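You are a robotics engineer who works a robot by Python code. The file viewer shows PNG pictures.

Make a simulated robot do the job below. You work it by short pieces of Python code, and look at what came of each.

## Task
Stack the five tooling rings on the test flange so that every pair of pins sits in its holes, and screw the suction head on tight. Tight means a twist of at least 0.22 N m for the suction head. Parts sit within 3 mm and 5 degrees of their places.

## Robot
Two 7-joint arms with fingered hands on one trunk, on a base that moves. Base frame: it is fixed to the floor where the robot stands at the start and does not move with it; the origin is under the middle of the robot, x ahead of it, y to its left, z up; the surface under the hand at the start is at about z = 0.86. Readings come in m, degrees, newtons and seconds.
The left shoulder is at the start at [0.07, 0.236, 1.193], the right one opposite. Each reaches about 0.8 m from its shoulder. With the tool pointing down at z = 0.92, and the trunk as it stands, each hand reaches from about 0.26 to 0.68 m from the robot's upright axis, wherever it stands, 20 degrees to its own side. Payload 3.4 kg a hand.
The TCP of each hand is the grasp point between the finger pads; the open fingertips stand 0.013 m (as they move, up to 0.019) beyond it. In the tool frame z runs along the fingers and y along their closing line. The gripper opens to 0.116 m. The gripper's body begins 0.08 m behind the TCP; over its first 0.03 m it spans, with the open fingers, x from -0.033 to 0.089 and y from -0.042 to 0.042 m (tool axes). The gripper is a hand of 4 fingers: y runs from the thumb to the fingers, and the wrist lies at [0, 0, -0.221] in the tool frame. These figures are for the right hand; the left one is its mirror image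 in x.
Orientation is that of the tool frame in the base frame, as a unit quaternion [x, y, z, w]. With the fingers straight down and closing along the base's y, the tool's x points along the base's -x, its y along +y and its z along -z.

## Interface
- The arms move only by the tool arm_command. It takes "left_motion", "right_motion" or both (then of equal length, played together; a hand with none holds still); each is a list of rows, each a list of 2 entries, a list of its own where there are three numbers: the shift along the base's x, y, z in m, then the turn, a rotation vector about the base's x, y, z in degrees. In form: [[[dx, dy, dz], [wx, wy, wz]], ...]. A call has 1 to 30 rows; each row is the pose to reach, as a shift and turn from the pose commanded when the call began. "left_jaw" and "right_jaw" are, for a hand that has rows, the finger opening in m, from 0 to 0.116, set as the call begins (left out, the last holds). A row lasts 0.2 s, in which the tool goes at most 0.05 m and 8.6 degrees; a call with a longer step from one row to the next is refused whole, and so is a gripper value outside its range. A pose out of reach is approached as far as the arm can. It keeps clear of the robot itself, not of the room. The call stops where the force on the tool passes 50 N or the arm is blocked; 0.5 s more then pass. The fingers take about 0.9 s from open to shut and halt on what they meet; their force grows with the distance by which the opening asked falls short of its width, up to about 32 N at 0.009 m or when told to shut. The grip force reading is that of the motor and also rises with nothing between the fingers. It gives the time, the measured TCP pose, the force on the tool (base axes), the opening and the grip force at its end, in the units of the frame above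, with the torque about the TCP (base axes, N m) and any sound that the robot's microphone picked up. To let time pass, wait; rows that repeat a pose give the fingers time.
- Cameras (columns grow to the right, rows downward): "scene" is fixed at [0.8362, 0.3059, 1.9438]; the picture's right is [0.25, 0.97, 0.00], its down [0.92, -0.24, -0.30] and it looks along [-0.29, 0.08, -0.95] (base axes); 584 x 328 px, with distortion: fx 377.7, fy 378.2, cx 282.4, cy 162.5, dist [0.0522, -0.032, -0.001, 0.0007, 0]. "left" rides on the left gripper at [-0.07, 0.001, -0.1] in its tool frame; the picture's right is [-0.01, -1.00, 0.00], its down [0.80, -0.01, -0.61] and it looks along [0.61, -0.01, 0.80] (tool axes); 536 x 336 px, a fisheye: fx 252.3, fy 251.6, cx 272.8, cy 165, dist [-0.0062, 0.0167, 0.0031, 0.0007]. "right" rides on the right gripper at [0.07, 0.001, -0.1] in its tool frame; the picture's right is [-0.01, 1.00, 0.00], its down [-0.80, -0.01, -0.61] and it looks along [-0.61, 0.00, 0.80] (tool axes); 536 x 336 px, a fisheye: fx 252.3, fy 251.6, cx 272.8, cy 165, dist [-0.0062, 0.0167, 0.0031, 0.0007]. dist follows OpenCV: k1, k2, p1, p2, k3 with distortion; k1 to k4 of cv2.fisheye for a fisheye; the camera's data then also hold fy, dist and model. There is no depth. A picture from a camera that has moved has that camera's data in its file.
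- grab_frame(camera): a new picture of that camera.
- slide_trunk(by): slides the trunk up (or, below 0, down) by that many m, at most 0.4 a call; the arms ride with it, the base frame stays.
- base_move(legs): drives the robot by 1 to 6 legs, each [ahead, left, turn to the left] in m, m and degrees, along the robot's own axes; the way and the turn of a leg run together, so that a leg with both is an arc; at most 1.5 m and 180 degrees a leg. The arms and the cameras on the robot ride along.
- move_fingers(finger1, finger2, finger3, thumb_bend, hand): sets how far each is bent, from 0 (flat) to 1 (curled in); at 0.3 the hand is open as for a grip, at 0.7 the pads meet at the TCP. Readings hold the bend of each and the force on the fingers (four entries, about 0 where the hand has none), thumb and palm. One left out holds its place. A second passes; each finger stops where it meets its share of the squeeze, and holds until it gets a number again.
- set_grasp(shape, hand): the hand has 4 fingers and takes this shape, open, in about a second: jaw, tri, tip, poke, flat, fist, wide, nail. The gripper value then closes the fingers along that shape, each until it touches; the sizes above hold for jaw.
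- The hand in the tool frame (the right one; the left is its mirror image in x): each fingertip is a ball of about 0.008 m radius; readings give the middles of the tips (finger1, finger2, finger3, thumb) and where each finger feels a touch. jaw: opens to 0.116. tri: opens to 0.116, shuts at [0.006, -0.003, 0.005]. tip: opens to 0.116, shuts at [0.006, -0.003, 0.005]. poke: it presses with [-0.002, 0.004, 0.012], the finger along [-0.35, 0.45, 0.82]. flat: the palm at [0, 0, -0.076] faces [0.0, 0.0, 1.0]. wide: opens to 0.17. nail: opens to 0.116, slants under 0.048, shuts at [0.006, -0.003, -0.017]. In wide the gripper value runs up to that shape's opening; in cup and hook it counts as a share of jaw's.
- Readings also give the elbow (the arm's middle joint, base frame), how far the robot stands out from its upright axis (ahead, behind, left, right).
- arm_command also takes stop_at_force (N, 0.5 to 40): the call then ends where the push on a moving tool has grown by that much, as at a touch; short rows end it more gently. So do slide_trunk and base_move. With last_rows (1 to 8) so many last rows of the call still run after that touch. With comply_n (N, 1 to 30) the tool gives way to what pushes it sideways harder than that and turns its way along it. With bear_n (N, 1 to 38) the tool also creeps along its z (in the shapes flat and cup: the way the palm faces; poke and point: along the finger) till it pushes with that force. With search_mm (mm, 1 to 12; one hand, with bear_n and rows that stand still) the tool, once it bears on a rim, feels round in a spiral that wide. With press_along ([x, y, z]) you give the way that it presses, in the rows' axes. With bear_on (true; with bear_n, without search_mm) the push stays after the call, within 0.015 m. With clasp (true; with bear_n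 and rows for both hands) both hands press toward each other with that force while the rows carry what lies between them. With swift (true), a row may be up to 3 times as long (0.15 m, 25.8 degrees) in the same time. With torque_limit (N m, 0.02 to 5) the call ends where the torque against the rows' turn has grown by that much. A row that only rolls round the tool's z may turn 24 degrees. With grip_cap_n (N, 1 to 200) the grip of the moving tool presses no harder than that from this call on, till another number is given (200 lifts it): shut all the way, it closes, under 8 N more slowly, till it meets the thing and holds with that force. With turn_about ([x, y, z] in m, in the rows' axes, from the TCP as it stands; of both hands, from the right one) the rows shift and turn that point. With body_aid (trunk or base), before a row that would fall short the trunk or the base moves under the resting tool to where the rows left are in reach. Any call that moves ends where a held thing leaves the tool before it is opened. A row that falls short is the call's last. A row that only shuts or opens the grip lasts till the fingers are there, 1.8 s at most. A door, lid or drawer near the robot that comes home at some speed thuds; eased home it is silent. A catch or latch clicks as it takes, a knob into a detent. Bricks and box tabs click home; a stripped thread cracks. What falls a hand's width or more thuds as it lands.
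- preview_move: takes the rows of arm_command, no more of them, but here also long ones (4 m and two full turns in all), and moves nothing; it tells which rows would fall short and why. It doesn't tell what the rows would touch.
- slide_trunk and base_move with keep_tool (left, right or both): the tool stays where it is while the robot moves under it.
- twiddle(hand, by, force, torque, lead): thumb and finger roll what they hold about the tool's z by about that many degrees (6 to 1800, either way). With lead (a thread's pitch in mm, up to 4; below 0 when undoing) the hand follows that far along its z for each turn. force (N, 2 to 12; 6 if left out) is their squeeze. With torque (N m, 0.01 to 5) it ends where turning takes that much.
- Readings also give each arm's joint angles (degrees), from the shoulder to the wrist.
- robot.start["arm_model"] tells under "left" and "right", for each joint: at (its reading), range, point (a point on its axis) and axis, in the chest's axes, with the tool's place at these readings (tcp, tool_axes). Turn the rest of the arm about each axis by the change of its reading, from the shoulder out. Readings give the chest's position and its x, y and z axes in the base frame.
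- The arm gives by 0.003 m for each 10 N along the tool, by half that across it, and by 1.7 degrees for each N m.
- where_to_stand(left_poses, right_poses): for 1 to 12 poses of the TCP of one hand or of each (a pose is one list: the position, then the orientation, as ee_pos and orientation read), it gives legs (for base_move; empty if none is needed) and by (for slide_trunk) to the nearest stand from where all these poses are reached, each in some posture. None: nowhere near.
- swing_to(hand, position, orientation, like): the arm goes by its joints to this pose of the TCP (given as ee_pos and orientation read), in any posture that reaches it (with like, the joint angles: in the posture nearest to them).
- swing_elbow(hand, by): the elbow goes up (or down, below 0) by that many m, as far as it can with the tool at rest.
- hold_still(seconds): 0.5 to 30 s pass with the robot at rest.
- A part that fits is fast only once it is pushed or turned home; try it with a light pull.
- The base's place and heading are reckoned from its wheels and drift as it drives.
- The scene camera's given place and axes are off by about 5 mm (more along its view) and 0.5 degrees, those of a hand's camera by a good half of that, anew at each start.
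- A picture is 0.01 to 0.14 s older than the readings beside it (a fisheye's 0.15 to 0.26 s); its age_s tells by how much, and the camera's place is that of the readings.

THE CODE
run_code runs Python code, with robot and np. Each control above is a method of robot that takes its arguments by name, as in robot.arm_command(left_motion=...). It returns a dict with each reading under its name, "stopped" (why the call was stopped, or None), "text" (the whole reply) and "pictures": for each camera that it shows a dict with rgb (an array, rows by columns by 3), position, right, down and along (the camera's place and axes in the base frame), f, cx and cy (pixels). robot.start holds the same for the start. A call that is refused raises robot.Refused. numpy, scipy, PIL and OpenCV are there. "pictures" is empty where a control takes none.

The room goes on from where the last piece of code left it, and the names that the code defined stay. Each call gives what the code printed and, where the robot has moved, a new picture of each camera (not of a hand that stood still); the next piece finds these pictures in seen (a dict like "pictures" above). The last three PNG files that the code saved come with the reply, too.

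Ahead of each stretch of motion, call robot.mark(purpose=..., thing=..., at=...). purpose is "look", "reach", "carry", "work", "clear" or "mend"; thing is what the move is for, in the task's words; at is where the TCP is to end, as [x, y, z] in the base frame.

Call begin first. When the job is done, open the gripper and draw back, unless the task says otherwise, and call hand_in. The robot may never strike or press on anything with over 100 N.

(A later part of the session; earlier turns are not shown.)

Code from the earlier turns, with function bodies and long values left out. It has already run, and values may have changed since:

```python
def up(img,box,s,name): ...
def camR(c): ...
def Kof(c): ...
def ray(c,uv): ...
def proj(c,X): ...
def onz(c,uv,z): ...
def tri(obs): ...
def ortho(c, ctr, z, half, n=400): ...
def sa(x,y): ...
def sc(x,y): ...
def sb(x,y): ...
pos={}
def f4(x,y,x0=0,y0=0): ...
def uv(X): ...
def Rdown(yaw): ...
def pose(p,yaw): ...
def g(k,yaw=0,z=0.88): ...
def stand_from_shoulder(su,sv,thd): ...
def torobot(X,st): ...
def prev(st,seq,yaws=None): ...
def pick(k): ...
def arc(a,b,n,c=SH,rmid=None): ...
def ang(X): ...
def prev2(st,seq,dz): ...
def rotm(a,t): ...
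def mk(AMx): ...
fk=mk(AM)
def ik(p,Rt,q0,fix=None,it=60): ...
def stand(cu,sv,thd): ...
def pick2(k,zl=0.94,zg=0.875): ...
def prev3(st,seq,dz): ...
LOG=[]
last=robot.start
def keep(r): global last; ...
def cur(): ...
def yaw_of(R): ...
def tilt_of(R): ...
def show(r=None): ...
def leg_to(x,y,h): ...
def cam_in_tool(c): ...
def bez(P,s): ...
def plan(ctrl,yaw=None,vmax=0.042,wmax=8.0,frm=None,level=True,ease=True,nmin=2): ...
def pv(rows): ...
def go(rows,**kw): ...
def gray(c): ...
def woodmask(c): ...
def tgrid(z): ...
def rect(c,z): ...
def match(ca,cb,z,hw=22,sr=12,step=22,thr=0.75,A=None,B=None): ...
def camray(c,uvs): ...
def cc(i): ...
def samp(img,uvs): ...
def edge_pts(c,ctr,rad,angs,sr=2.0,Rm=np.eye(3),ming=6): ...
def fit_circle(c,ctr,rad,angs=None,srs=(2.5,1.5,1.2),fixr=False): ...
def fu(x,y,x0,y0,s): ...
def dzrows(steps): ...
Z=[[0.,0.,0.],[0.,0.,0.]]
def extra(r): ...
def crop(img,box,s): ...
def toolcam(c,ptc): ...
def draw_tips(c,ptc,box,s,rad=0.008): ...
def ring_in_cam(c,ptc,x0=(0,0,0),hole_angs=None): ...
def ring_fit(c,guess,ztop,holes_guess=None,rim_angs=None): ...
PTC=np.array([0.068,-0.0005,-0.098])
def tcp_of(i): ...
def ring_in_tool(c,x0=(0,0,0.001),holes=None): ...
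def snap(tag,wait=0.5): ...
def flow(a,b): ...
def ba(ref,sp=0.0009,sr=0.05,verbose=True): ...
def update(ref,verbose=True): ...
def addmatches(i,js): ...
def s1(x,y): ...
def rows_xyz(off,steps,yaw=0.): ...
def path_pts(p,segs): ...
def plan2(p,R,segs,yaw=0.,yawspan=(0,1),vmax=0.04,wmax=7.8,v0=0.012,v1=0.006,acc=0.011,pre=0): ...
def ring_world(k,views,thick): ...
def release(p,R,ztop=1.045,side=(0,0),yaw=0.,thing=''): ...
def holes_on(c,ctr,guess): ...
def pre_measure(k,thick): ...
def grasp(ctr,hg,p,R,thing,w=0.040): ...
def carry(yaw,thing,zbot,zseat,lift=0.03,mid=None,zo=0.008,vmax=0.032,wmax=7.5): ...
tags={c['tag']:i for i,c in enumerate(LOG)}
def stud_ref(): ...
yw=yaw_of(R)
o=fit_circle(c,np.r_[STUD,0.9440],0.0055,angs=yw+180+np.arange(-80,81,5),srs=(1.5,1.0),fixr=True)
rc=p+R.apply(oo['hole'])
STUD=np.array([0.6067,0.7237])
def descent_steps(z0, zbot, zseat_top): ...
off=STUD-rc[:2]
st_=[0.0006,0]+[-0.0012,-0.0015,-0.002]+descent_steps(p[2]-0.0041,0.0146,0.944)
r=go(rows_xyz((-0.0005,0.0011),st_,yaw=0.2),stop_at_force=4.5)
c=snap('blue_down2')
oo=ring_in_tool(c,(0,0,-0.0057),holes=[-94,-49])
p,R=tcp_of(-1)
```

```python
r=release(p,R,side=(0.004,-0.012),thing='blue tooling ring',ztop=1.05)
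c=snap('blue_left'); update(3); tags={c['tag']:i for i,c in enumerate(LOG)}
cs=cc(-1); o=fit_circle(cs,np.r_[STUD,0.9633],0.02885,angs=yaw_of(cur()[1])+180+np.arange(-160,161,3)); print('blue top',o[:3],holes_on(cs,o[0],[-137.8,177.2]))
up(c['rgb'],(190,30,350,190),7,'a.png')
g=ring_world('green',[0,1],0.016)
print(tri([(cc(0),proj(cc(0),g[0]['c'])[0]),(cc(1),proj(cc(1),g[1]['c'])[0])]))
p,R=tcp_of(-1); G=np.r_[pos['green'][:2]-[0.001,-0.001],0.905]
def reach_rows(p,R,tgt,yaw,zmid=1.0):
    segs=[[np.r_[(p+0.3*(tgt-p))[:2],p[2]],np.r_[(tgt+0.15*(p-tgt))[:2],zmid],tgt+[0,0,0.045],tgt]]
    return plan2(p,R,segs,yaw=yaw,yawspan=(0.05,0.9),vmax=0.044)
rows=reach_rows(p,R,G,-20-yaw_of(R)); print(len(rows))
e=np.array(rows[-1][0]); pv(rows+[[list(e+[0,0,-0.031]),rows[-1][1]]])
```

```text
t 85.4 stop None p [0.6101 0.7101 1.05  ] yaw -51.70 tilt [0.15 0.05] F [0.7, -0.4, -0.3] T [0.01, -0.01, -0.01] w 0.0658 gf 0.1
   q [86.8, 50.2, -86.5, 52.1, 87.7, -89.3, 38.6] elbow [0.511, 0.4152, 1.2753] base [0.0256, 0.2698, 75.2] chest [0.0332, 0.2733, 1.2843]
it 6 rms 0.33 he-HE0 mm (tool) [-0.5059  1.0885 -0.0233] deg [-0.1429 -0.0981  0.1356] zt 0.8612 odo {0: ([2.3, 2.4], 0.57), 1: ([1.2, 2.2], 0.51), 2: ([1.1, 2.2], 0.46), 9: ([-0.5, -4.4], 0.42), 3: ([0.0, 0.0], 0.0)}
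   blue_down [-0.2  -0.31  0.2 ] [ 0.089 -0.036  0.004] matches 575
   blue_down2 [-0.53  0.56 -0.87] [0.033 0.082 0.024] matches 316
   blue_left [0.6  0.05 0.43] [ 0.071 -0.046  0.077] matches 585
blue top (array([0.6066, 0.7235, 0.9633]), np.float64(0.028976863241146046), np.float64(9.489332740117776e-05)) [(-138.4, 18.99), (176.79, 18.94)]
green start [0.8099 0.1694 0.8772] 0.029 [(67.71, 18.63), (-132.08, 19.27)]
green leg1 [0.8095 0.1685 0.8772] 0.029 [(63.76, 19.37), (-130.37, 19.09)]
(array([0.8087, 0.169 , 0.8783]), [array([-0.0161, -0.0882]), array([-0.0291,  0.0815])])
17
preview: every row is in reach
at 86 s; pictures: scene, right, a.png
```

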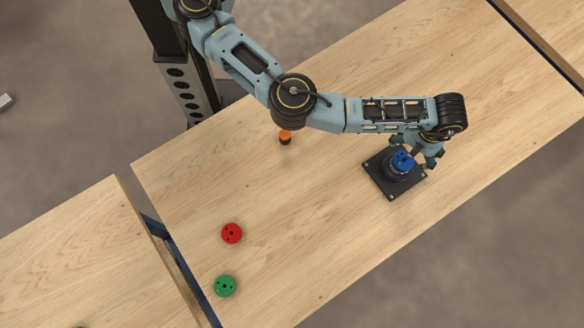

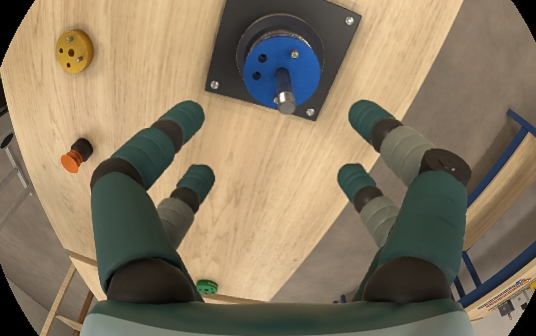

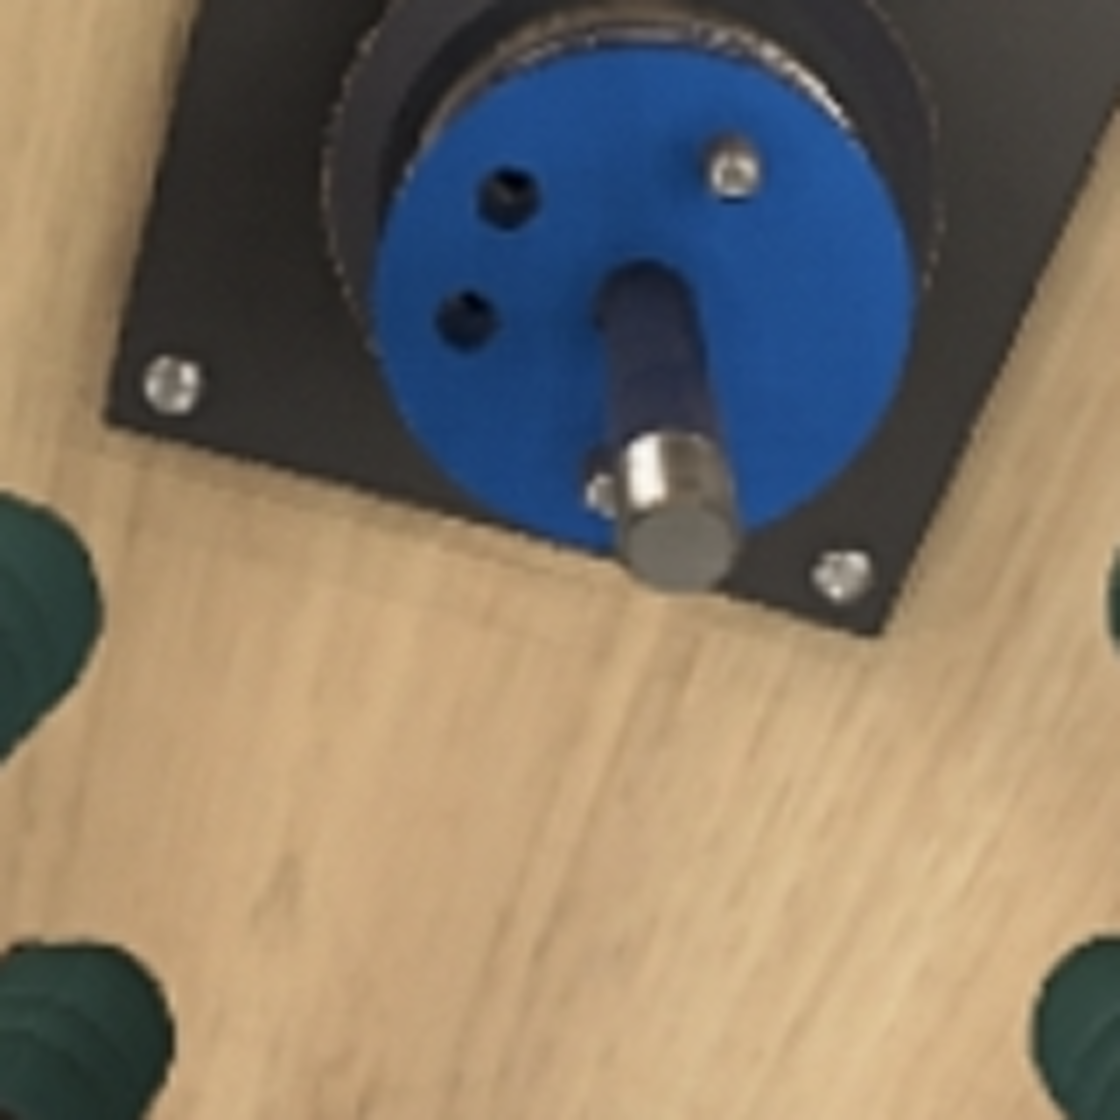

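```python
d=onz(cs,fu(733,166,190,30,7),0.9633+0.0035)[0]-o[0]; print('blue pin',np.hypot(*d[:2]).round(4),np.degrees(np.arctan2(d[1],d[0])).round(1))
G=np.array([0.8090,0.1690,0.905]); y0=yaw_of(R)
rows=reach_rows(p,R,G,-20-y0)
def W2(X,yaw): return [[float(a) for a in np.array(X)-p],[0,0,float(yaw-y0)]]
trip=rows[1::2]+[rows[-1],W2([G[0],G[1],0.875],-20),W2([G[0],G[1],0.91],-20),W2([0.78,0.25,0.99],-45),W2([0.72,0.42,1.04],-85),W2([0.65,0.6,1.06],-125),W2([0.607,0.724,1.05],-150),W2([0.607,0.724,0.976],-150)]
if pv(trip):
    robot.mark(purpose='reach',thing='green tooling ring',at=[0.809,0.169,0.875])
    r=go(rows); c=snap('green_pre'); up(c['rgb'],(180,40,380,220),6,'b.png')
    update(3); pos['green']=np.array([0.809,0.169,0.878]); ctr,o=pre_measure('green',0.017)
    p,R=tcp_of(-1); print(p,tilt_of(R))
```

```text
blue pin 0.0191 100.3
preview: every row is in reach
t 89.9 stop None p [0.8095 0.1681 0.9051] yaw -19.81 tilt [-0.47 -0.03] F [-0.5, -0.2, -0.4] T [-0.03, 0.02, -0.04] w 0.0658 gf 0.1
   q [74.9, 94.8, -141.1, 36.2, 151.8, -58.8, -73.4] elbow [0.5388, 0.1988, 1.2643] base [0.0256, 0.2698, 75.2] chest [0.0326, 0.2702, 1.2844]
it 2 rms 0.33 he-HE0 mm (tool) [-0.4716  1.2129 -0.0204] deg [-0.1434 -0.1174  0.1597] zt 0.8611 odo {0: ([1.8, 2.1], 0.56), 1: ([0.9, 1.9], 0.51), 2: ([0.9, 1.9], 0.46), 9: ([-0.7, -4.7], 0.41), 3: ([0.0, 0.0], 0.0)}
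   blue_down2 [-0.57  0.49 -0.85] [0.033 0.082 0.022] matches 316
   blue_left [ 0.55 -0.02  0.49] [ 0.071 -0.047  0.076] matches 585
   green_pre [ 0.11  0.73 -0.78] [-0.009  0.003  0.012] matches 23
green [0.8081 0.1688 0.8781] R 0.02888 top by size 0.8783 thick 0.0171 [(65.44, 19.01), (-129.72, 19.09)]
[0.8096 0.1704 0.9034] [-0.2277  0.0761]
at 90 s; pictures: scene, right, b.png
```

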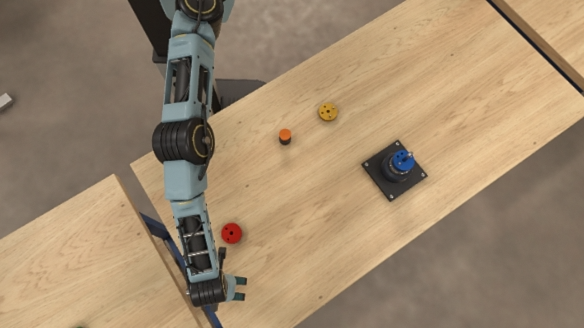

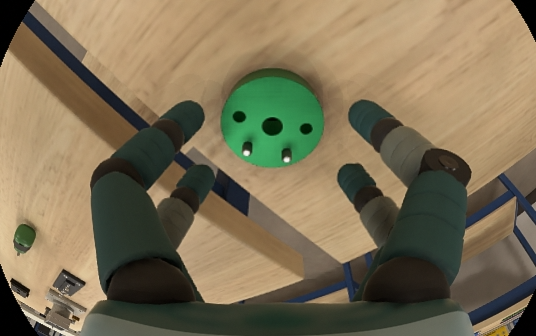

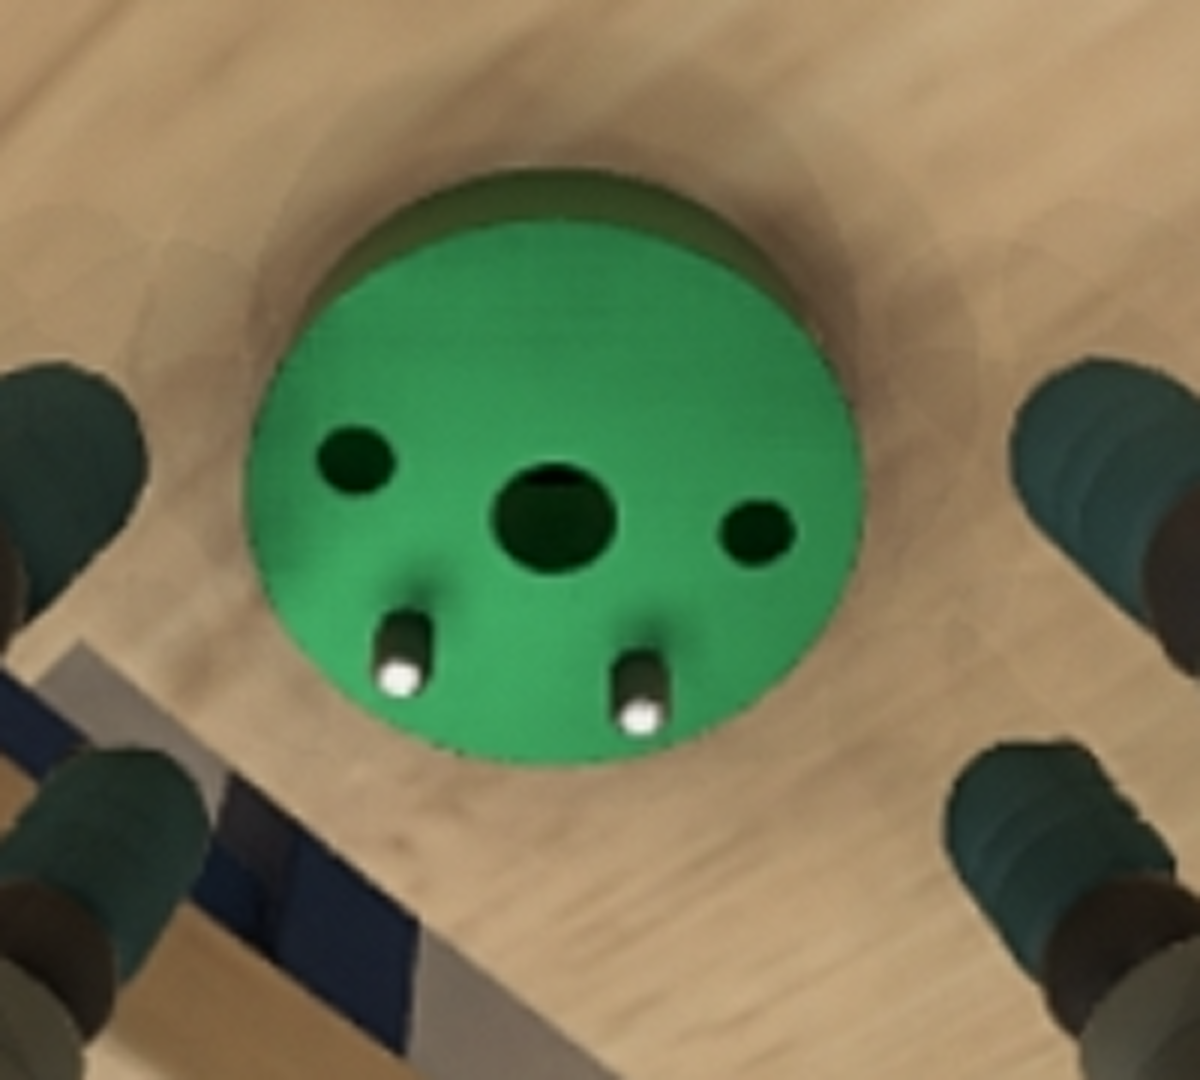

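```python
def pins_in_tool(i,px,box,s,x0,holes):
    t=toolcam(LOG[i],PTC); oo=ring_in_tool(LOG[i],x0,holes=holes); out=[]
    for hh in (0.006,0.007,0.008):
        row=[]
        for q in px:
            X=onz(t,fu(*q,*box,s),oo['hole'][2]-hh)[0]; d=X-oo['hole']; row+=[round(float(np.hypot(*d[:2])*1e3),2),round(float(np.degrees(np.arctan2(d[1],d[0]))),2)]
        print(hh,row)
    print(oo['holes'])
pins_in_tool(tags['blue_over'],[(702,696),(530,1085)],(180,20),6,(0,0,-0.0057),[-94,-49])
r=grasp(ctr,0.0138,p,R,'green tooling ring')
c=snap('green_grip',0); yw=yaw_of(cur()[1])
oo=ring_in_tool(c,(0,0,-0.003),holes=[yw+180-h[0] for h in o['holes']]); print(oo)
up(c['rgb'],(140,70,410,230),5,'a.png')
```

```text
0.006 [18.34, 27.3, 20.46, -169.08]
0.007 [18.83, 26.19, 19.46, -168.63]
0.008 [19.32, 25.14, 18.45, -168.13]
[(-93.81, 18.88, 3.32), (-48.57, 18.99, 3.31)]
t 92.2 stop None p [0.8072 0.1686 0.8927] yaw -19.81 tilt [-0.02 -0.11] F [-0.3, 0.4, -0.3] T [-0.02, 0.0, 0.02] w 0.0658 gf 0.1
   q [70.2, 91.8, -145.4, 35.8, 162.0, -56.2, -76.4] elbow [0.5411, 0.2068, 1.2616] base [0.0256, 0.2698, 75.2] chest [0.0323, 0.2704, 1.2867]
t 93.5 stop None p [0.8072 0.1689 0.8929] yaw -19.81 tilt [0. 0.] F [-1.4, 0.3, -0.4] T [-0.04, 0.0, -0.01] w 0.0389 gf 0.0
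   q [70.2, 91.9, -145.2, 35.8, 161.9, -56.2, -76.3] elbow [0.5411, 0.2068, 1.2616] base [0.0256, 0.2698, 75.2] chest [0.0323, 0.2703, 1.2867]
{'right_mean force': [0.03, 0.27, -0.07], "right joints allow a turn about the tool's z of": [240.0, -90.0]} ff [0.0, 0.0, 0.0, 0.0, 0.0, 0.0] tips [[0.0191, 0.0279, 0.0051], [-0.0189, 0.0276, 0.0047], [-0.019, -0.0281, 0.0052], [0.0195, -0.0281, 0.0046]]
{'c': array([-0.0091, -0.0004, -0.0012]), 'hole': array([-0.01  , -0.0009, -0.0006]), 'rh': np.float64(0.00659), 'res': np.float64(0.135), 'holes': [(105.51, 40.02, 22.44), (-72.71, 18.31, 3.79)]}
at 94 s; pictures: scene, right, a.png
```

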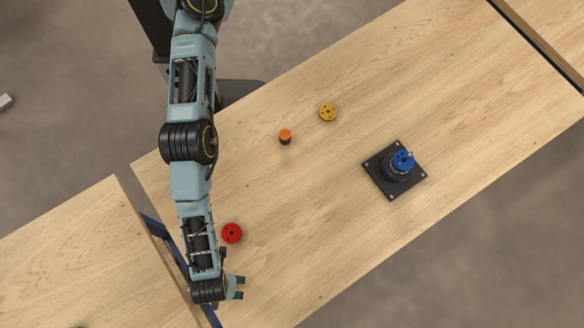

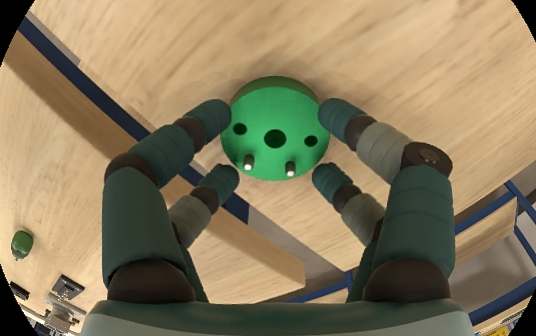

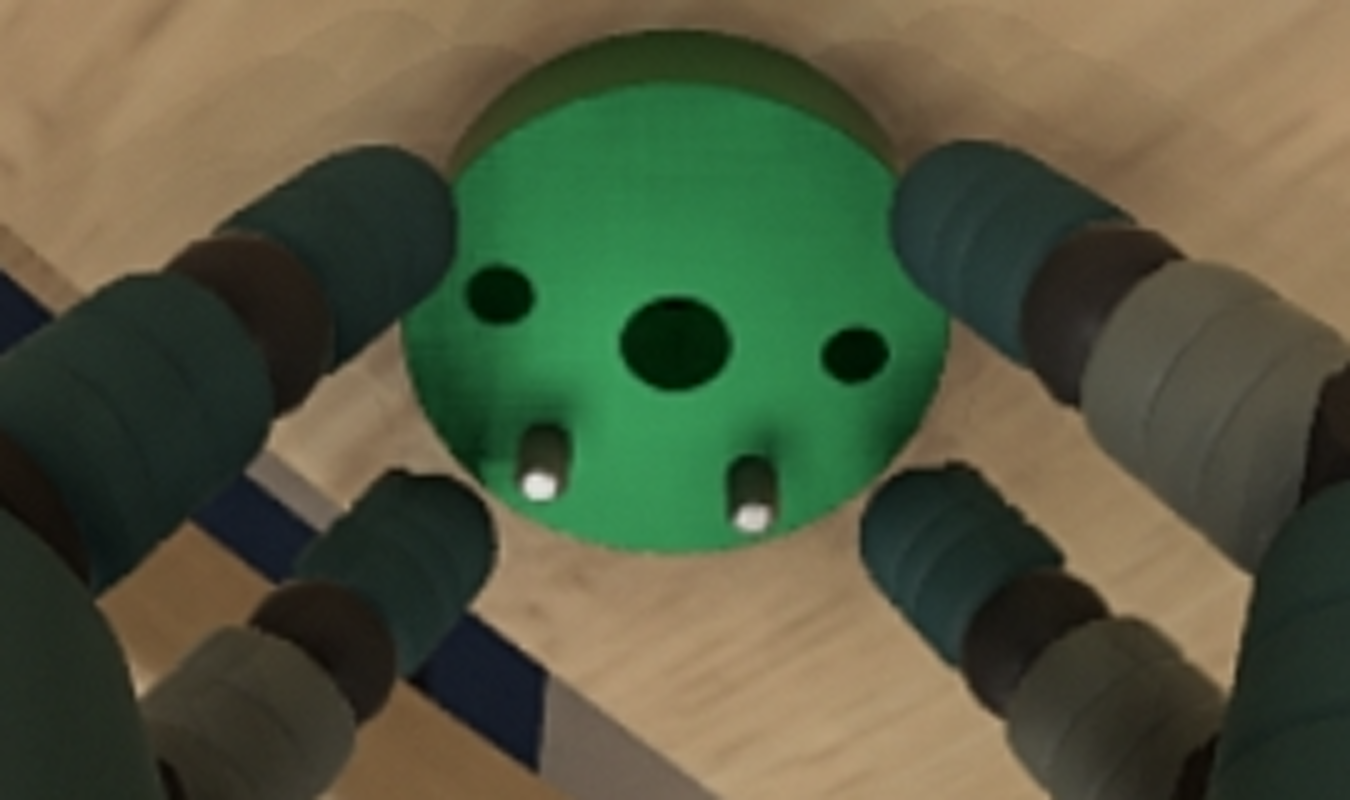

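```python
print(robot.preview_move(right_motion=[[[0,0,-0.018],[0,0,0]]])['text'])
def chestframe(X,Rw):
    A=np.array(last['chest axes']).T; return A.T@(np.array(X)-last['chest position']),A.T@Rw
q=np.array(last['right_joint angles']); A=np.array(last['chest axes']).T
for z in (0.893,0.875):
    X,Rc=chestframe([0.8075,0.169,z],Rdown(-20).as_matrix()); qq=q.copy()
    for q5 in (160,145,130,115,100,85):
        qq[4]=q5; qq,e=ik(X,Rc,qq,fix=4); print(z,qq.round(0),round(e,4),(A@fk(qq)[2][3]+last['chest position']).round(3))
```

```text
right hand would fall short: row 1 (row 1: joint 3, 5 at its end (1 is at the shoulder); short by 0.014 m and 0.0 degrees; another posture of the arm reaches the last pose; with body_aid the robot looks for a place from which the rows are in reach)
right fingertips at the last pose, as now bent (base frame): [[0.798, 0.202, 0.87], [0.834, 0.189, 0.87], [0.815, 0.136, 0.87], [0.779, 0.149, 0.87]]
0.893 [  64.   92. -137.   37.  160.  -56.  -75.] 0.0001 [0.544 0.203 1.263]
0.893 [  90.   96. -147.   38.  145.  -57.  -71.] 0.0382 [0.54  0.19  1.261]
0.893 [ 104.  101. -147.   38.  130.  -60.  -67.] 0.0477 [0.535 0.178 1.253]
0.893 [ 117.  105. -147.   37.  115.  -64.  -64.] 0.031 [0.529 0.169 1.239]
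0.893 [ 127.  109. -146.   37.  100.  -68.  -63.] 0.0 [0.522 0.163 1.222]
0.893 [ 135.  113. -139.   37.   85.  -73.  -63.] 0.0001 [0.517 0.162 1.206]
0.875 [  83.   92. -147.   38.  160.  -54.  -75.] 0.0869 [0.544 0.206 1.261]
0.875 [ 105.   96. -147.   37.  145.  -55.  -71.] 0.0337 [0.542 0.198 1.259]
0.875 [ 118.  101. -147.   36.  130.  -59.  -68.] 0.059 [0.537 0.186 1.248]
0.875 [ 125.  105. -147.   35.  115.  -63.  -66.] 0.0963 [0.53  0.174 1.233]
0.875 [ 136.  109. -147.   33.  100.  -67.  -65.] 0.0592 [0.525 0.173 1.215]
0.875 [ 144.  113. -147.   31.   85.  -71.  -66.] 0.0052 [0.52  0.176 1.197]
at 94 s; pictures: scene
```

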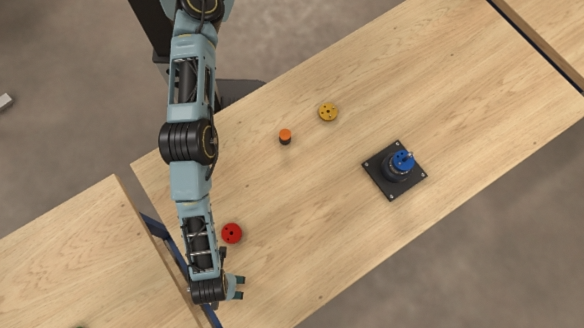

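```python
t=toolcam(LOG[-1],PTC); ctr_=onz(t,fu(677,343,140,70,5),0.014)[0]
for it in range(3):
    h=fit_circle(t,ctr_,0.0055); k=fit_circle(t,h[0],0.02885,angs=np.r_[np.arange(-35,36,2),np.arange(150,211,2),np.arange(88,110,2),np.arange(250,272,2)]); ctr_=t['position']+(k[0]-t['position'])*0.02885/k[1]
print(ctr_,k[2])
dz=-(ctr_[2]+0.0170-0.0138); dxy=cur()[1].apply([ctr_[0],ctr_[1],0])[:2]; print(dz,dxy)
robot.mark(purpose='mend',thing='green tooling ring',at=[0.808,0.169,0.875])
r=go([Z],right_jaw=0.062)
r=keep(robot.slide_trunk(by=float(dz))); show(r)
c=snap('green_low'); oo=ring_in_tool(c,(0,0,-0.003)); print(oo)
up(c['rgb'],(140,70,410,230),5,'a.png')
```

```text
[-0.0009 -0.0005  0.0146] 8.71807828400177e-05
-0.01781283146295099 [ 0.0007 -0.0008]
t 94.3 stop None p [0.8072 0.1689 0.8929] yaw -19.81 tilt [0. 0.] F [0.4, 0.5, -0.1] T [0.0, -0.01, 0.0] w 0.061 gf 0.0
   q [70.2, 91.9, -145.2, 35.8, 161.9, -56.2, -76.3] elbow [0.5411, 0.2068, 1.2616] base [0.0256, 0.2698, 75.2] chest [0.0323, 0.2703, 1.2867]
t 95.2 stop None p [0.8073 0.1684 0.8757] yaw -19.81 tilt [0. 0.] F [0.4, 0.5, -1.1] T [0.03, 0.05, 0.0] w 0.0613 gf 0.0
   q [69.1, 91.6, -144.9, 35.8, 162.8, -56.0, -76.5] elbow [0.5428, 0.2069, 1.2483] base [0.0256, 0.2698, 75.2] chest [0.032, 0.2712, 1.2697]
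{'c': array([-0.0018, -0.0005, -0.003 ]), 'hole': array([-0.0017, -0.0005, -0.003 ]), 'rh': np.float64(0.0058), 'res': np.float64(0.085)}
at 96 s; pictures: scene, right, left, a.png
```

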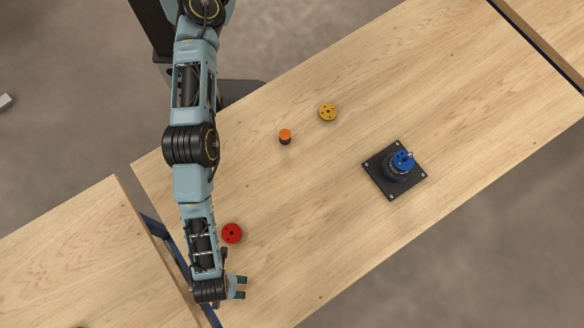

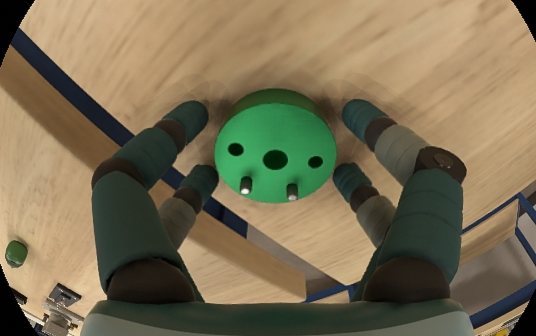

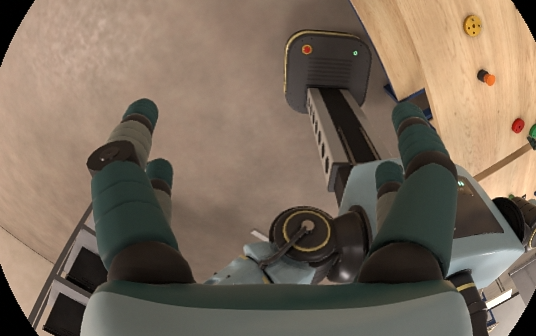

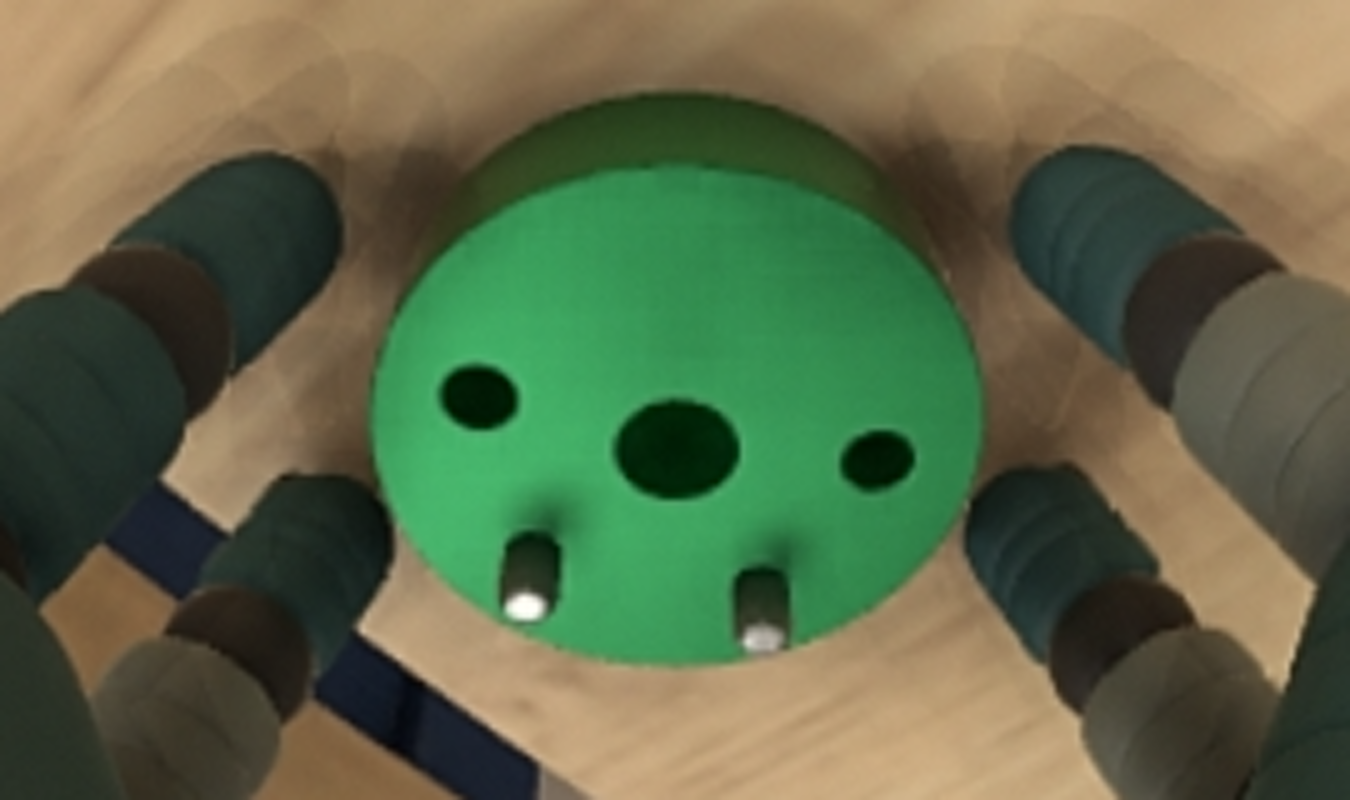

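```python
robot.mark(purpose='reach',thing='green tooling ring',at=[0.808,0.169,0.875])
r=go([Z,Z],right_jaw=0.040); extra(r)
c=snap('green_grip2',0); yw=yaw_of(cur()[1])
oo=ring_in_tool(c,(0,0,-0.003),holes=[yw+180-h[0] for h in o['holes']]); print(oo)
up(c['rgb'],(140,70,410,230),5,'a.png')
update(3)
def bis(a,b):
    return np.degrees(np.angle(np.exp(1j*np.radians(a))+np.exp(1j*np.radians(b))))
hb=bis(oo['holes'][0][0],oo['holes'][1][0]); psi=19.0-180+hb; print(hb,psi)
STUD=np.array([0.6067,0.7241])
rows,p=carry(psi-yaw_of(tcp_of(-1)[1]),'green',0.014,0.977,vmax=0.042)
print(np.round([np.r_[np.array(r_[0])+p,r_[1][2]] for r_ in rows],3))
e=np.array(rows[-1][0]); pv(rows+[[list(e+[0,0,-0.073]),rows[-1][1]]])
```

```text
t 97.3 stop None p [0.807  0.1682 0.8757] yaw -19.81 tilt [-0.02 -0.11] F [-0.6, 0.7, 1.6] T [-0.06, 0.0, -0.05] w 0.0424 gf 9.2
   q [69.0, 91.4, -145.3, 35.7, 163.4, -55.9, -76.7] elbow [0.5428, 0.2069, 1.2483] base [0.0256, 0.2698, 75.2] chest [0.0316, 0.2712, 1.2699]
{'right_mean force': [-0.04, 0.23, 0.19], 'right_touch': [[0.0153, 0.0229, 0.0037], [-0.0176, 0.0241, 0.0043], [-0.0171, -0.0245, 0.0049], [0.0149, -0.0238, 0.0032]], "right joints allow a turn about the tool's z of": [240.0, -90.0]} ff [9.2, 10.1, 11.1, 0.0, 9.2, 0.0] tips [[0.0193, 0.0272, 0.004], [-0.0193, 0.0297, 0.0046], [-0.0188, -0.0306, 0.0048], [0.0193, -0.0276, 0.0034]]
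{'c': array([-0.0019, -0.0011, -0.0033]), 'hole': array([-0.0017, -0.001 , -0.0033]), 'rh': np.float64(0.00577), 'res': np.float64(0.08), 'holes': [(93.5, 19.05, 3.56), (-71.79, 19.07, 3.59)]}
it 5 rms 0.33 he-HE0 mm (tool) [-0.4752  1.1355 -0.0238] deg [-0.1433 -0.106   0.1442] zt 0.8612 odo {0: ([2.2, 2.2], 0.57), 1: ([1.1, 2.1], 0.51), 2: ([1.1, 2.1], 0.46), 9: ([-0.6, -4.6], 0.42), 3: ([0.0, 0.0], 0.0)}
   green_grip [ 0.01 -0.23 -0.58] [-0.022  0.018 -0.051] matches 42
   green_low [-0.14 -0.29  0.19] [0.004 0.011 0.007] matches 33
   green_grip2 [-0.1  -0.02 -0.16] [ 0.008 -0.02  -0.002] matches 33
10.855000000000006 -150.14499999999998
23 rows
[[   0.807    0.171    0.887    0.   ]
 [   0.807    0.171    0.907    0.   ]
 [   0.8      0.19     0.926   -2.871]
 [   0.789    0.219    0.942   -8.673]
 [   0.777    0.253    0.957  -16.049]
 [   0.766    0.284    0.969  -23.463]
 [   0.756    0.312    0.98   -30.879]
 [   0.746    0.34     0.989  -38.295]
 [   0.736    0.366    0.998  -45.711]
 [   0.727    0.392    1.006  -53.128]
 [   0.718    0.418    1.014  -60.545]
 [   0.708    0.443    1.021  -67.963]
 [   0.699    0.469    1.028  -75.381]
 [   0.69     0.495    1.035  -82.8  ]
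 [   0.68     0.522    1.041  -90.219]
 [   0.67     0.55     1.048  -97.638]
 [   0.659    0.579    1.054 -105.058]
 [   0.648    0.611    1.059 -112.479]
 [   0.635    0.646    1.061 -119.826]
 [   0.624    0.677    1.06  -125.528]
 [   0.615    0.7      1.057 -129.303]
 [   0.61     0.716    1.053 -130.326]
 [   0.607    0.724    1.048 -130.326]]
preview: every row is in reach
at 97 s; pictures: scene, right, a.png
```

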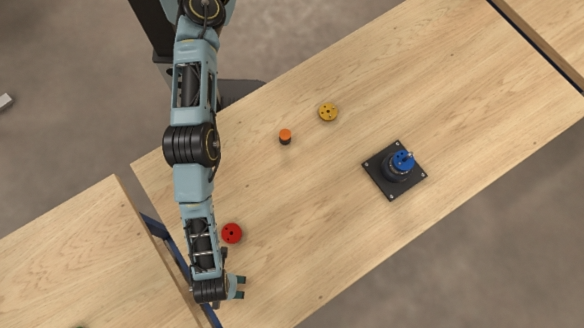

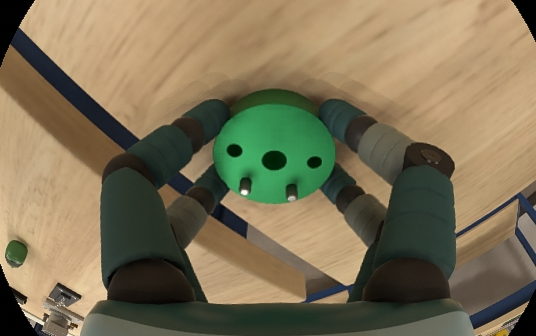

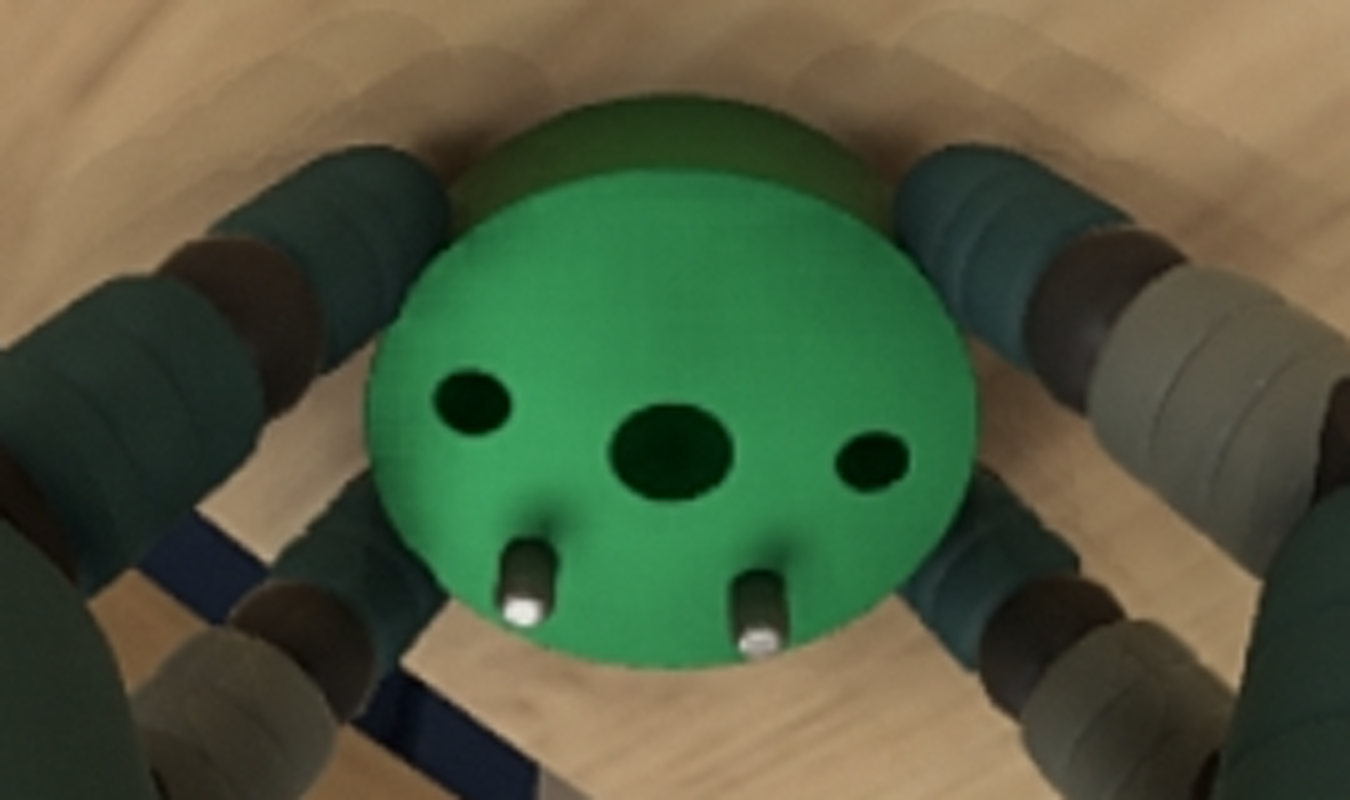

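```python
robot.mark(purpose='carry',thing='green tooling ring',at=[0.6067,0.7241,0.977])
r=go(dzrows([0.006,0.009])); c=snap('green_lift'); extra(last)
o2=ring_in_tool(c,oo['c'],holes=[93.5,-71.8]); print(o2)
ok=np.linalg.norm(o2['c']-oo['c'])<0.0008 and last['right_width']>0.0412
if ok:
    update(3,False)
    hb=bis(o2['holes'][0][0],o2['holes'][1][0]); psi=19.0-180+hb
    off=Rdown(psi).apply([o2['hole'][0],o2['hole'][1],0])[:2]
    S_=STUD.copy(); STUD=S_-off
    rows,p=carry(psi-yaw_of(tcp_of(-1)[1]),'green',0.014,0.977,vmax=0.04,lift=0.015); STUD=S_
    if pv(rows):
        r=go(rows); extra(r); c=snap('green_over'); oo=ring_in_tool(c,o2['c'],holes=[93.5,-71.8]); print(oo)
        up(c['rgb'],(180,20,380,220),6,'a.png')
```

```text
t 98.4 stop None p [0.808  0.1681 0.8906] yaw -19.81 tilt [-0.02 -0.11] F [0.2, -0.4, -0.9] T [0.04, 0.01, -0.03] w 0.0426 gf 10.1
   q [70.8, 96.8, -134.0, 39.5, 147.6, -57.5, -71.5] elbow [0.5352, 0.1913, 1.2545] base [0.0256, 0.2698, 75.2] chest [0.032, 0.2709, 1.2699]
{'right_mean force': [-0.21, 0.21, -1.39], 'right_touch': [[0.015, 0.023, 0.0041], [-0.0167, 0.0243, 0.0055], [-0.0165, -0.0261, 0.0046], [0.0151, -0.0238, 0.0039]]} ff [8.1, 8.8, 10.2, 0.1, 6.9, 0.0] tips [[0.0193, 0.0272, 0.004], [-0.0192, 0.0294, 0.0037], [-0.0185, -0.031, 0.005], [0.0193, -0.0276, 0.0034]]
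{'c': array([-0.0018, -0.0012, -0.0032]), 'hole': array([-0.0016, -0.0014, -0.0032]), 'rh': np.float64(0.00576), 'res': np.float64(0.092), 'holes': [(93.58, 19.17, 3.52), (-71.29, 19.02, 3.6)]}
23 rows
preview: every row is in reach
t 104.9 stop None p [0.6087 0.7232 1.0482] yaw -149.87 tilt [ 0.03 -0.11] F [0.7, 0.1, -1.8] T [0.0, 0.02, -0.01] w 0.0421 gf 8.1
   q [76.7, 43.5, -57.8, 46.3, 66.9, -99.2, 133.2] elbow [0.4949, 0.4416, 1.2329] base [0.0256, 0.2698, 75.2] chest [0.0317, 0.2721, 1.267]
{'right_touch': [[0.0149, 0.0236, 0.004], [-0.0165, 0.0241, 0.0036], [-0.0157, -0.0251, 0.0039], [0.0149, -0.0244, 0.0045]], "right joints allow a turn about the tool's z of": [40.0, -300.0]} ff [6.3, 8.5, 9.0, 0.0, 6.6, 0.0] tips [[0.0193, 0.0272, 0.004], [-0.0192, 0.0294, 0.0037], [-0.0189, -0.0301, 0.004], [0.0193, -0.0276, 0.0034]]
{'c': array([-0.0014, -0.001 , -0.0031]), 'hole': array([-0.0015, -0.0009, -0.0031]), 'rh': np.float64(0.00565), 'res': np.float64(0.109), 'holes': [(93.21, 18.95, 3.5), (-71.81, 19.02, 3.46)]}
at 105 s; pictures: scene, right, a.png
```

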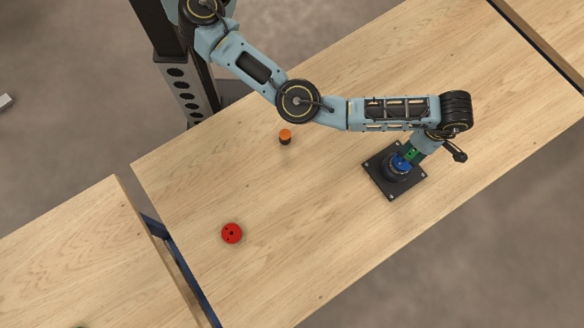

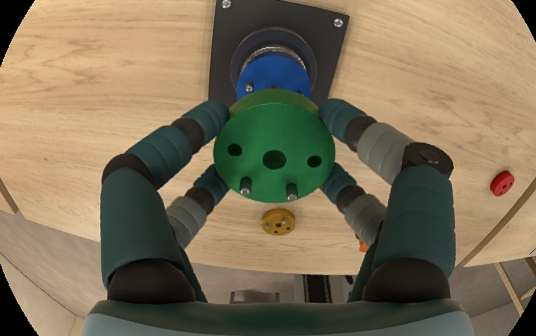

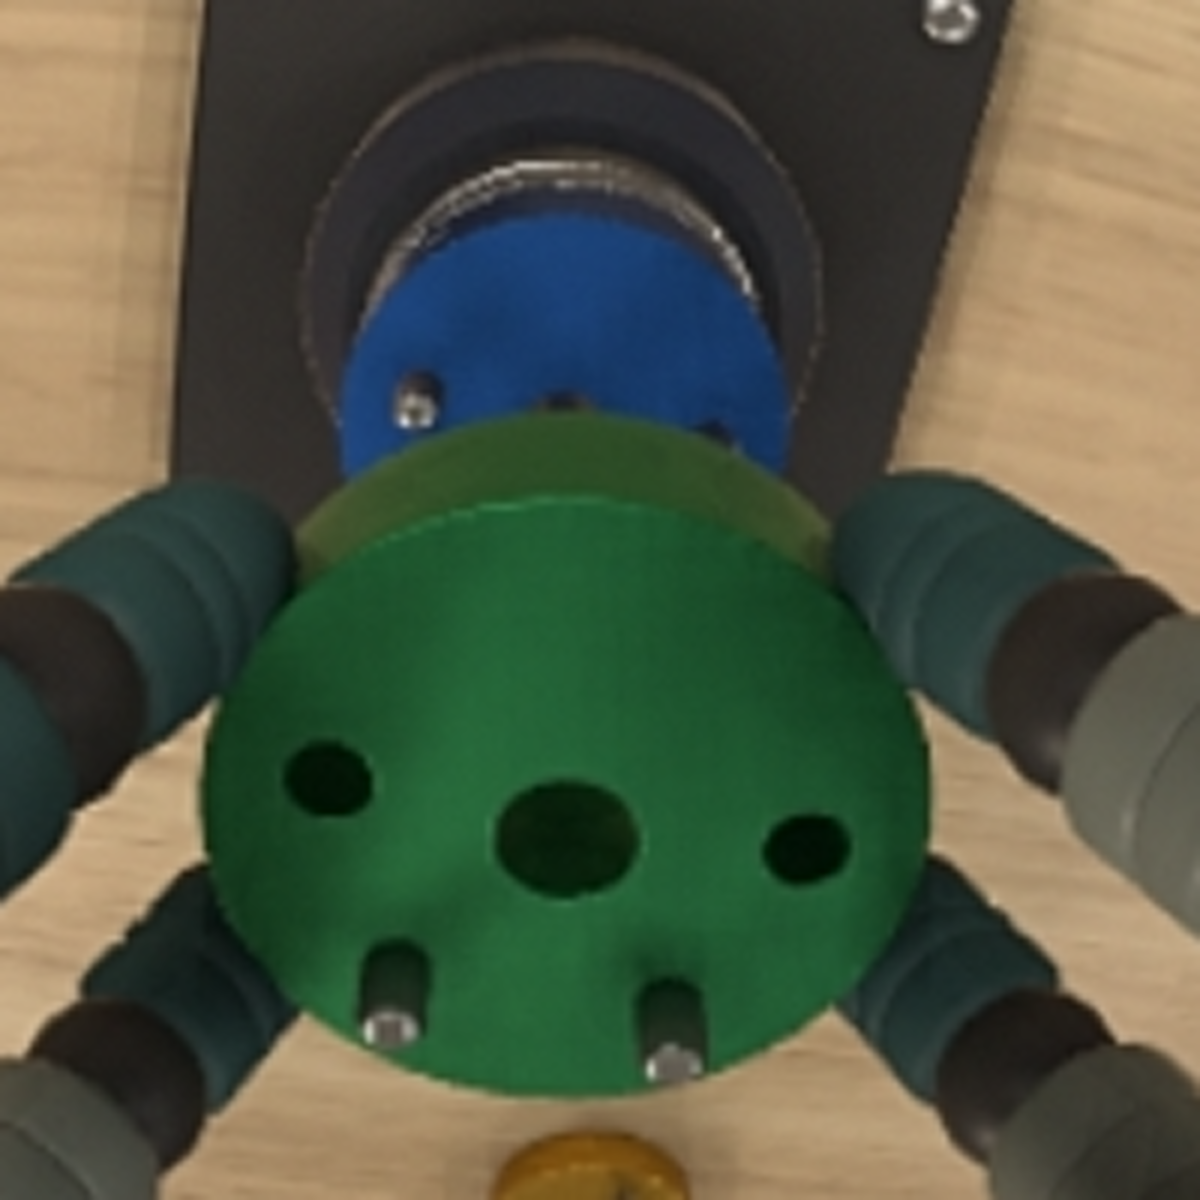

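```python
update(3); tags={c['tag']:i for i,c in enumerate(LOG)}
stud_ref()
cs=cc(tags['blue_left']); o=fit_circle(cs,np.r_[STUD,0.9633],0.02885,angs=-51.7+180+np.arange(-160,161,3)); print('blue top (left view)',o[:3]); print('tip',fit_circle(cs,onz(cs,fu(680,549,190,30,7),1.0262)[0],0.004,srs=(1.5,1.2))[:3])
c=cc(-1); p,R=tcp_of(-1); yw=yaw_of(R)
o=fit_circle(c,np.r_[STUD,0.9633],0.02885,angs=yw+180+np.arange(-95,96,3),srs=(2,1.2,1.0)); print('blue rim now',o[:3])
o=fit_circle(c,np.r_[STUD,0.9633],0.0289,angs=yw+180+np.arange(-95,96,3),srs=(2,1.2,1.0),fixr=True); print('blue rim now',o[:3])
oo=ring_in_tool(LOG[-1],oo['c'],holes=[93.2,-71.8]); rc=p+R.apply(oo['hole']); print('ring',rc,p+R.apply(oo['c']),'tcp',p,'tilt',tilt_of(R),'holes',[(yw+180-h[0]+180)%360-180 for h in oo['holes']])
d=onz(c,fu(416,410,180,20,6),0.9633+0.0072)[0]-o[0]; print('pin',np.hypot(*d[:2]).round(4),np.degrees(np.arctan2(d[1],d[0])).round(1))
```

```text
it 4 rms 0.33 he-HE0 mm (tool) [-0.4898  1.3338 -0.0463] deg [-0.1317 -0.1205  0.1544] zt 0.8612 odo {0: ([2.0, 1.9], 0.58), 1: ([1.1, 1.8], 0.52), 2: ([1.0, 1.8], 0.47), 9: ([-0.5, -4.9], 0.43), 3: ([0.0, 0.0], 0.0)}
   green_grip2 [-0.23 -0.26 -0.17] [ 0.016 -0.035  0.007] matches 40
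   green_lift [ 0.62  1.25 -0.9 ] [-0.023  0.061 -0.029] matches 54
   green_over [ 0.24 -0.75 -0.46] [ 0.088 -0.046 -0.169] matches 824
white top [0.6066 0.7231 0.944 ] tip [0.6068 0.7236 1.0262] foot [0.607  0.7237 0.932 ]
blue top (left view) (array([0.6066, 0.7236, 0.9633]), np.float64(0.028998103831426952), np.float64(9.373508671572592e-05))
tip (array([0.6072, 0.724 , 1.0262]), np.float64(0.003919182764492541), np.float64(0.00011727505162399069))
blue rim now (array([0.6068, 0.723 , 0.9633]), np.float64(0.0289402112081816), np.float64(9.835891380166259e-05))
blue rim now (array([0.6068, 0.7231, 0.9633]), 0.0289, np.float64(9.159970653348053e-05))
ring [0.6067 0.723  1.0519] [0.6068 0.7231 1.0519] tcp [0.6085 0.7229 1.0488] tilt [-0.0028 -0.035 ] holes [np.float64(-63.0968483087364), np.float64(101.92315169126357)]
pin 0.019 101.6
at 105 s; pictures: none, as the robot has not moved
```

```python
st_=descent_steps(p[2],0.0139,0.9633); print(len(st_))
r=go(rows_xyz((0.0003,0.0012),st_,yaw=-0.3),stop_at_force=4.5); extra(r)
c=snap('green_down'); extra(last); oo=ring_in_tool(c,oo['c'],holes=[93.2,-71.8]); print(oo)
update(3); p,R=tcp_of(-1); print(p,'ring top',p+R.apply(oo['c']),'yaw',yaw_of(R))
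up(c['rgb'],(180,20,380,320),4,'a.png')
```

```text
24
t 107.7 stop stopped in row 9 (right hand): the force on the tool changed by as much as was asked; the commanded pose now lies on the row's line, as far along as the tool got p [0.6089 0.7237 1.0279] yaw -150.34 tilt [-0.11 -0.03] F [-1.2, -1.0, 0.1] T [-0.05, -0.03, -0.01] w 0.0421 gf 8.3
   q [74.7, 42.6, -57.5, 44.8, 66.4, -96.9, 133.0] elbow [0.4957, 0.4409, 1.2266] base [0.0256, 0.2698, 75.2] chest [0.0315, 0.2717, 1.2669]
{'right_touch': [[0.015, 0.0232, 0.0037], [-0.0166, 0.0244, 0.0046], [-0.016, -0.0244, 0.0039], [0.0149, -0.0243, 0.0044]], "right joints allow a turn about the tool's z of": [40.0, -300.0], 'stopped in row 9 (right hand)': "the force on the tool changed by as much as was asked; the commanded pose now lies on the row's line, as far along as the tool got"} ff [6.6, 8.6, 8.9, 0.0, 6.2, 0.1] tips [[0.0193, 0.0272, 0.004], [-0.0192, 0.0294, 0.0037], [-0.0189, -0.0301, 0.004], [0.0193, -0.0276, 0.0034]]
{'right_mean force': [-0.52, -1.04, 0.1], 'right_touch': [[0.0151, 0.023, 0.0048], [-0.0164, 0.0245, 0.0043], [-0.0154, -0.026, 0.0041], [0.0155, -0.0239, 0.0038]]} ff [7.3, 8.3, 9.5, 0.1, 6.2, 0.1] tips [[0.0193, 0.0272, 0.004], [-0.0192, 0.0294, 0.0037], [-0.0189, -0.0301, 0.004], [0.0193, -0.0276, 0.0034]]
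{'c': array([-0.0017, -0.001 , -0.0031]), 'hole': array([-0.0017, -0.001 , -0.0031]), 'rh': np.float64(0.00565), 'res': np.float64(0.101), 'holes': [(93.17, 18.99, 3.47), (-71.86, 19.04, 3.44)]}
it 11 rms 0.33 he-HE0 mm (tool) [-0.6365  1.3349 -0.0673] deg [-0.1298 -0.1274  0.1645] zt 0.8612 odo {0: ([1.9, 1.8], 0.59), 1: ([1.1, 1.6], 0.53), 2: ([1.0, 1.6], 0.48), 9: ([-0.5, -5.0], 0.44), 3: ([0.0, 0.0], 0.0)}
   green_lift [ 0.6   1.28 -0.94] [-0.023  0.062 -0.029] matches 54
   green_over [ 0.56 -0.67 -0.45] [ 0.091 -0.043 -0.167] matches 1103
   green_down [-1.07 -0.4   0.12] [-0.021  0.022 -0.048] matches 922
[0.6091 0.7241 1.0284] ring top [0.6072 0.7242 1.0315] yaw -150.39377916454967
at 108 s; pictures: scene, right, a.png
```

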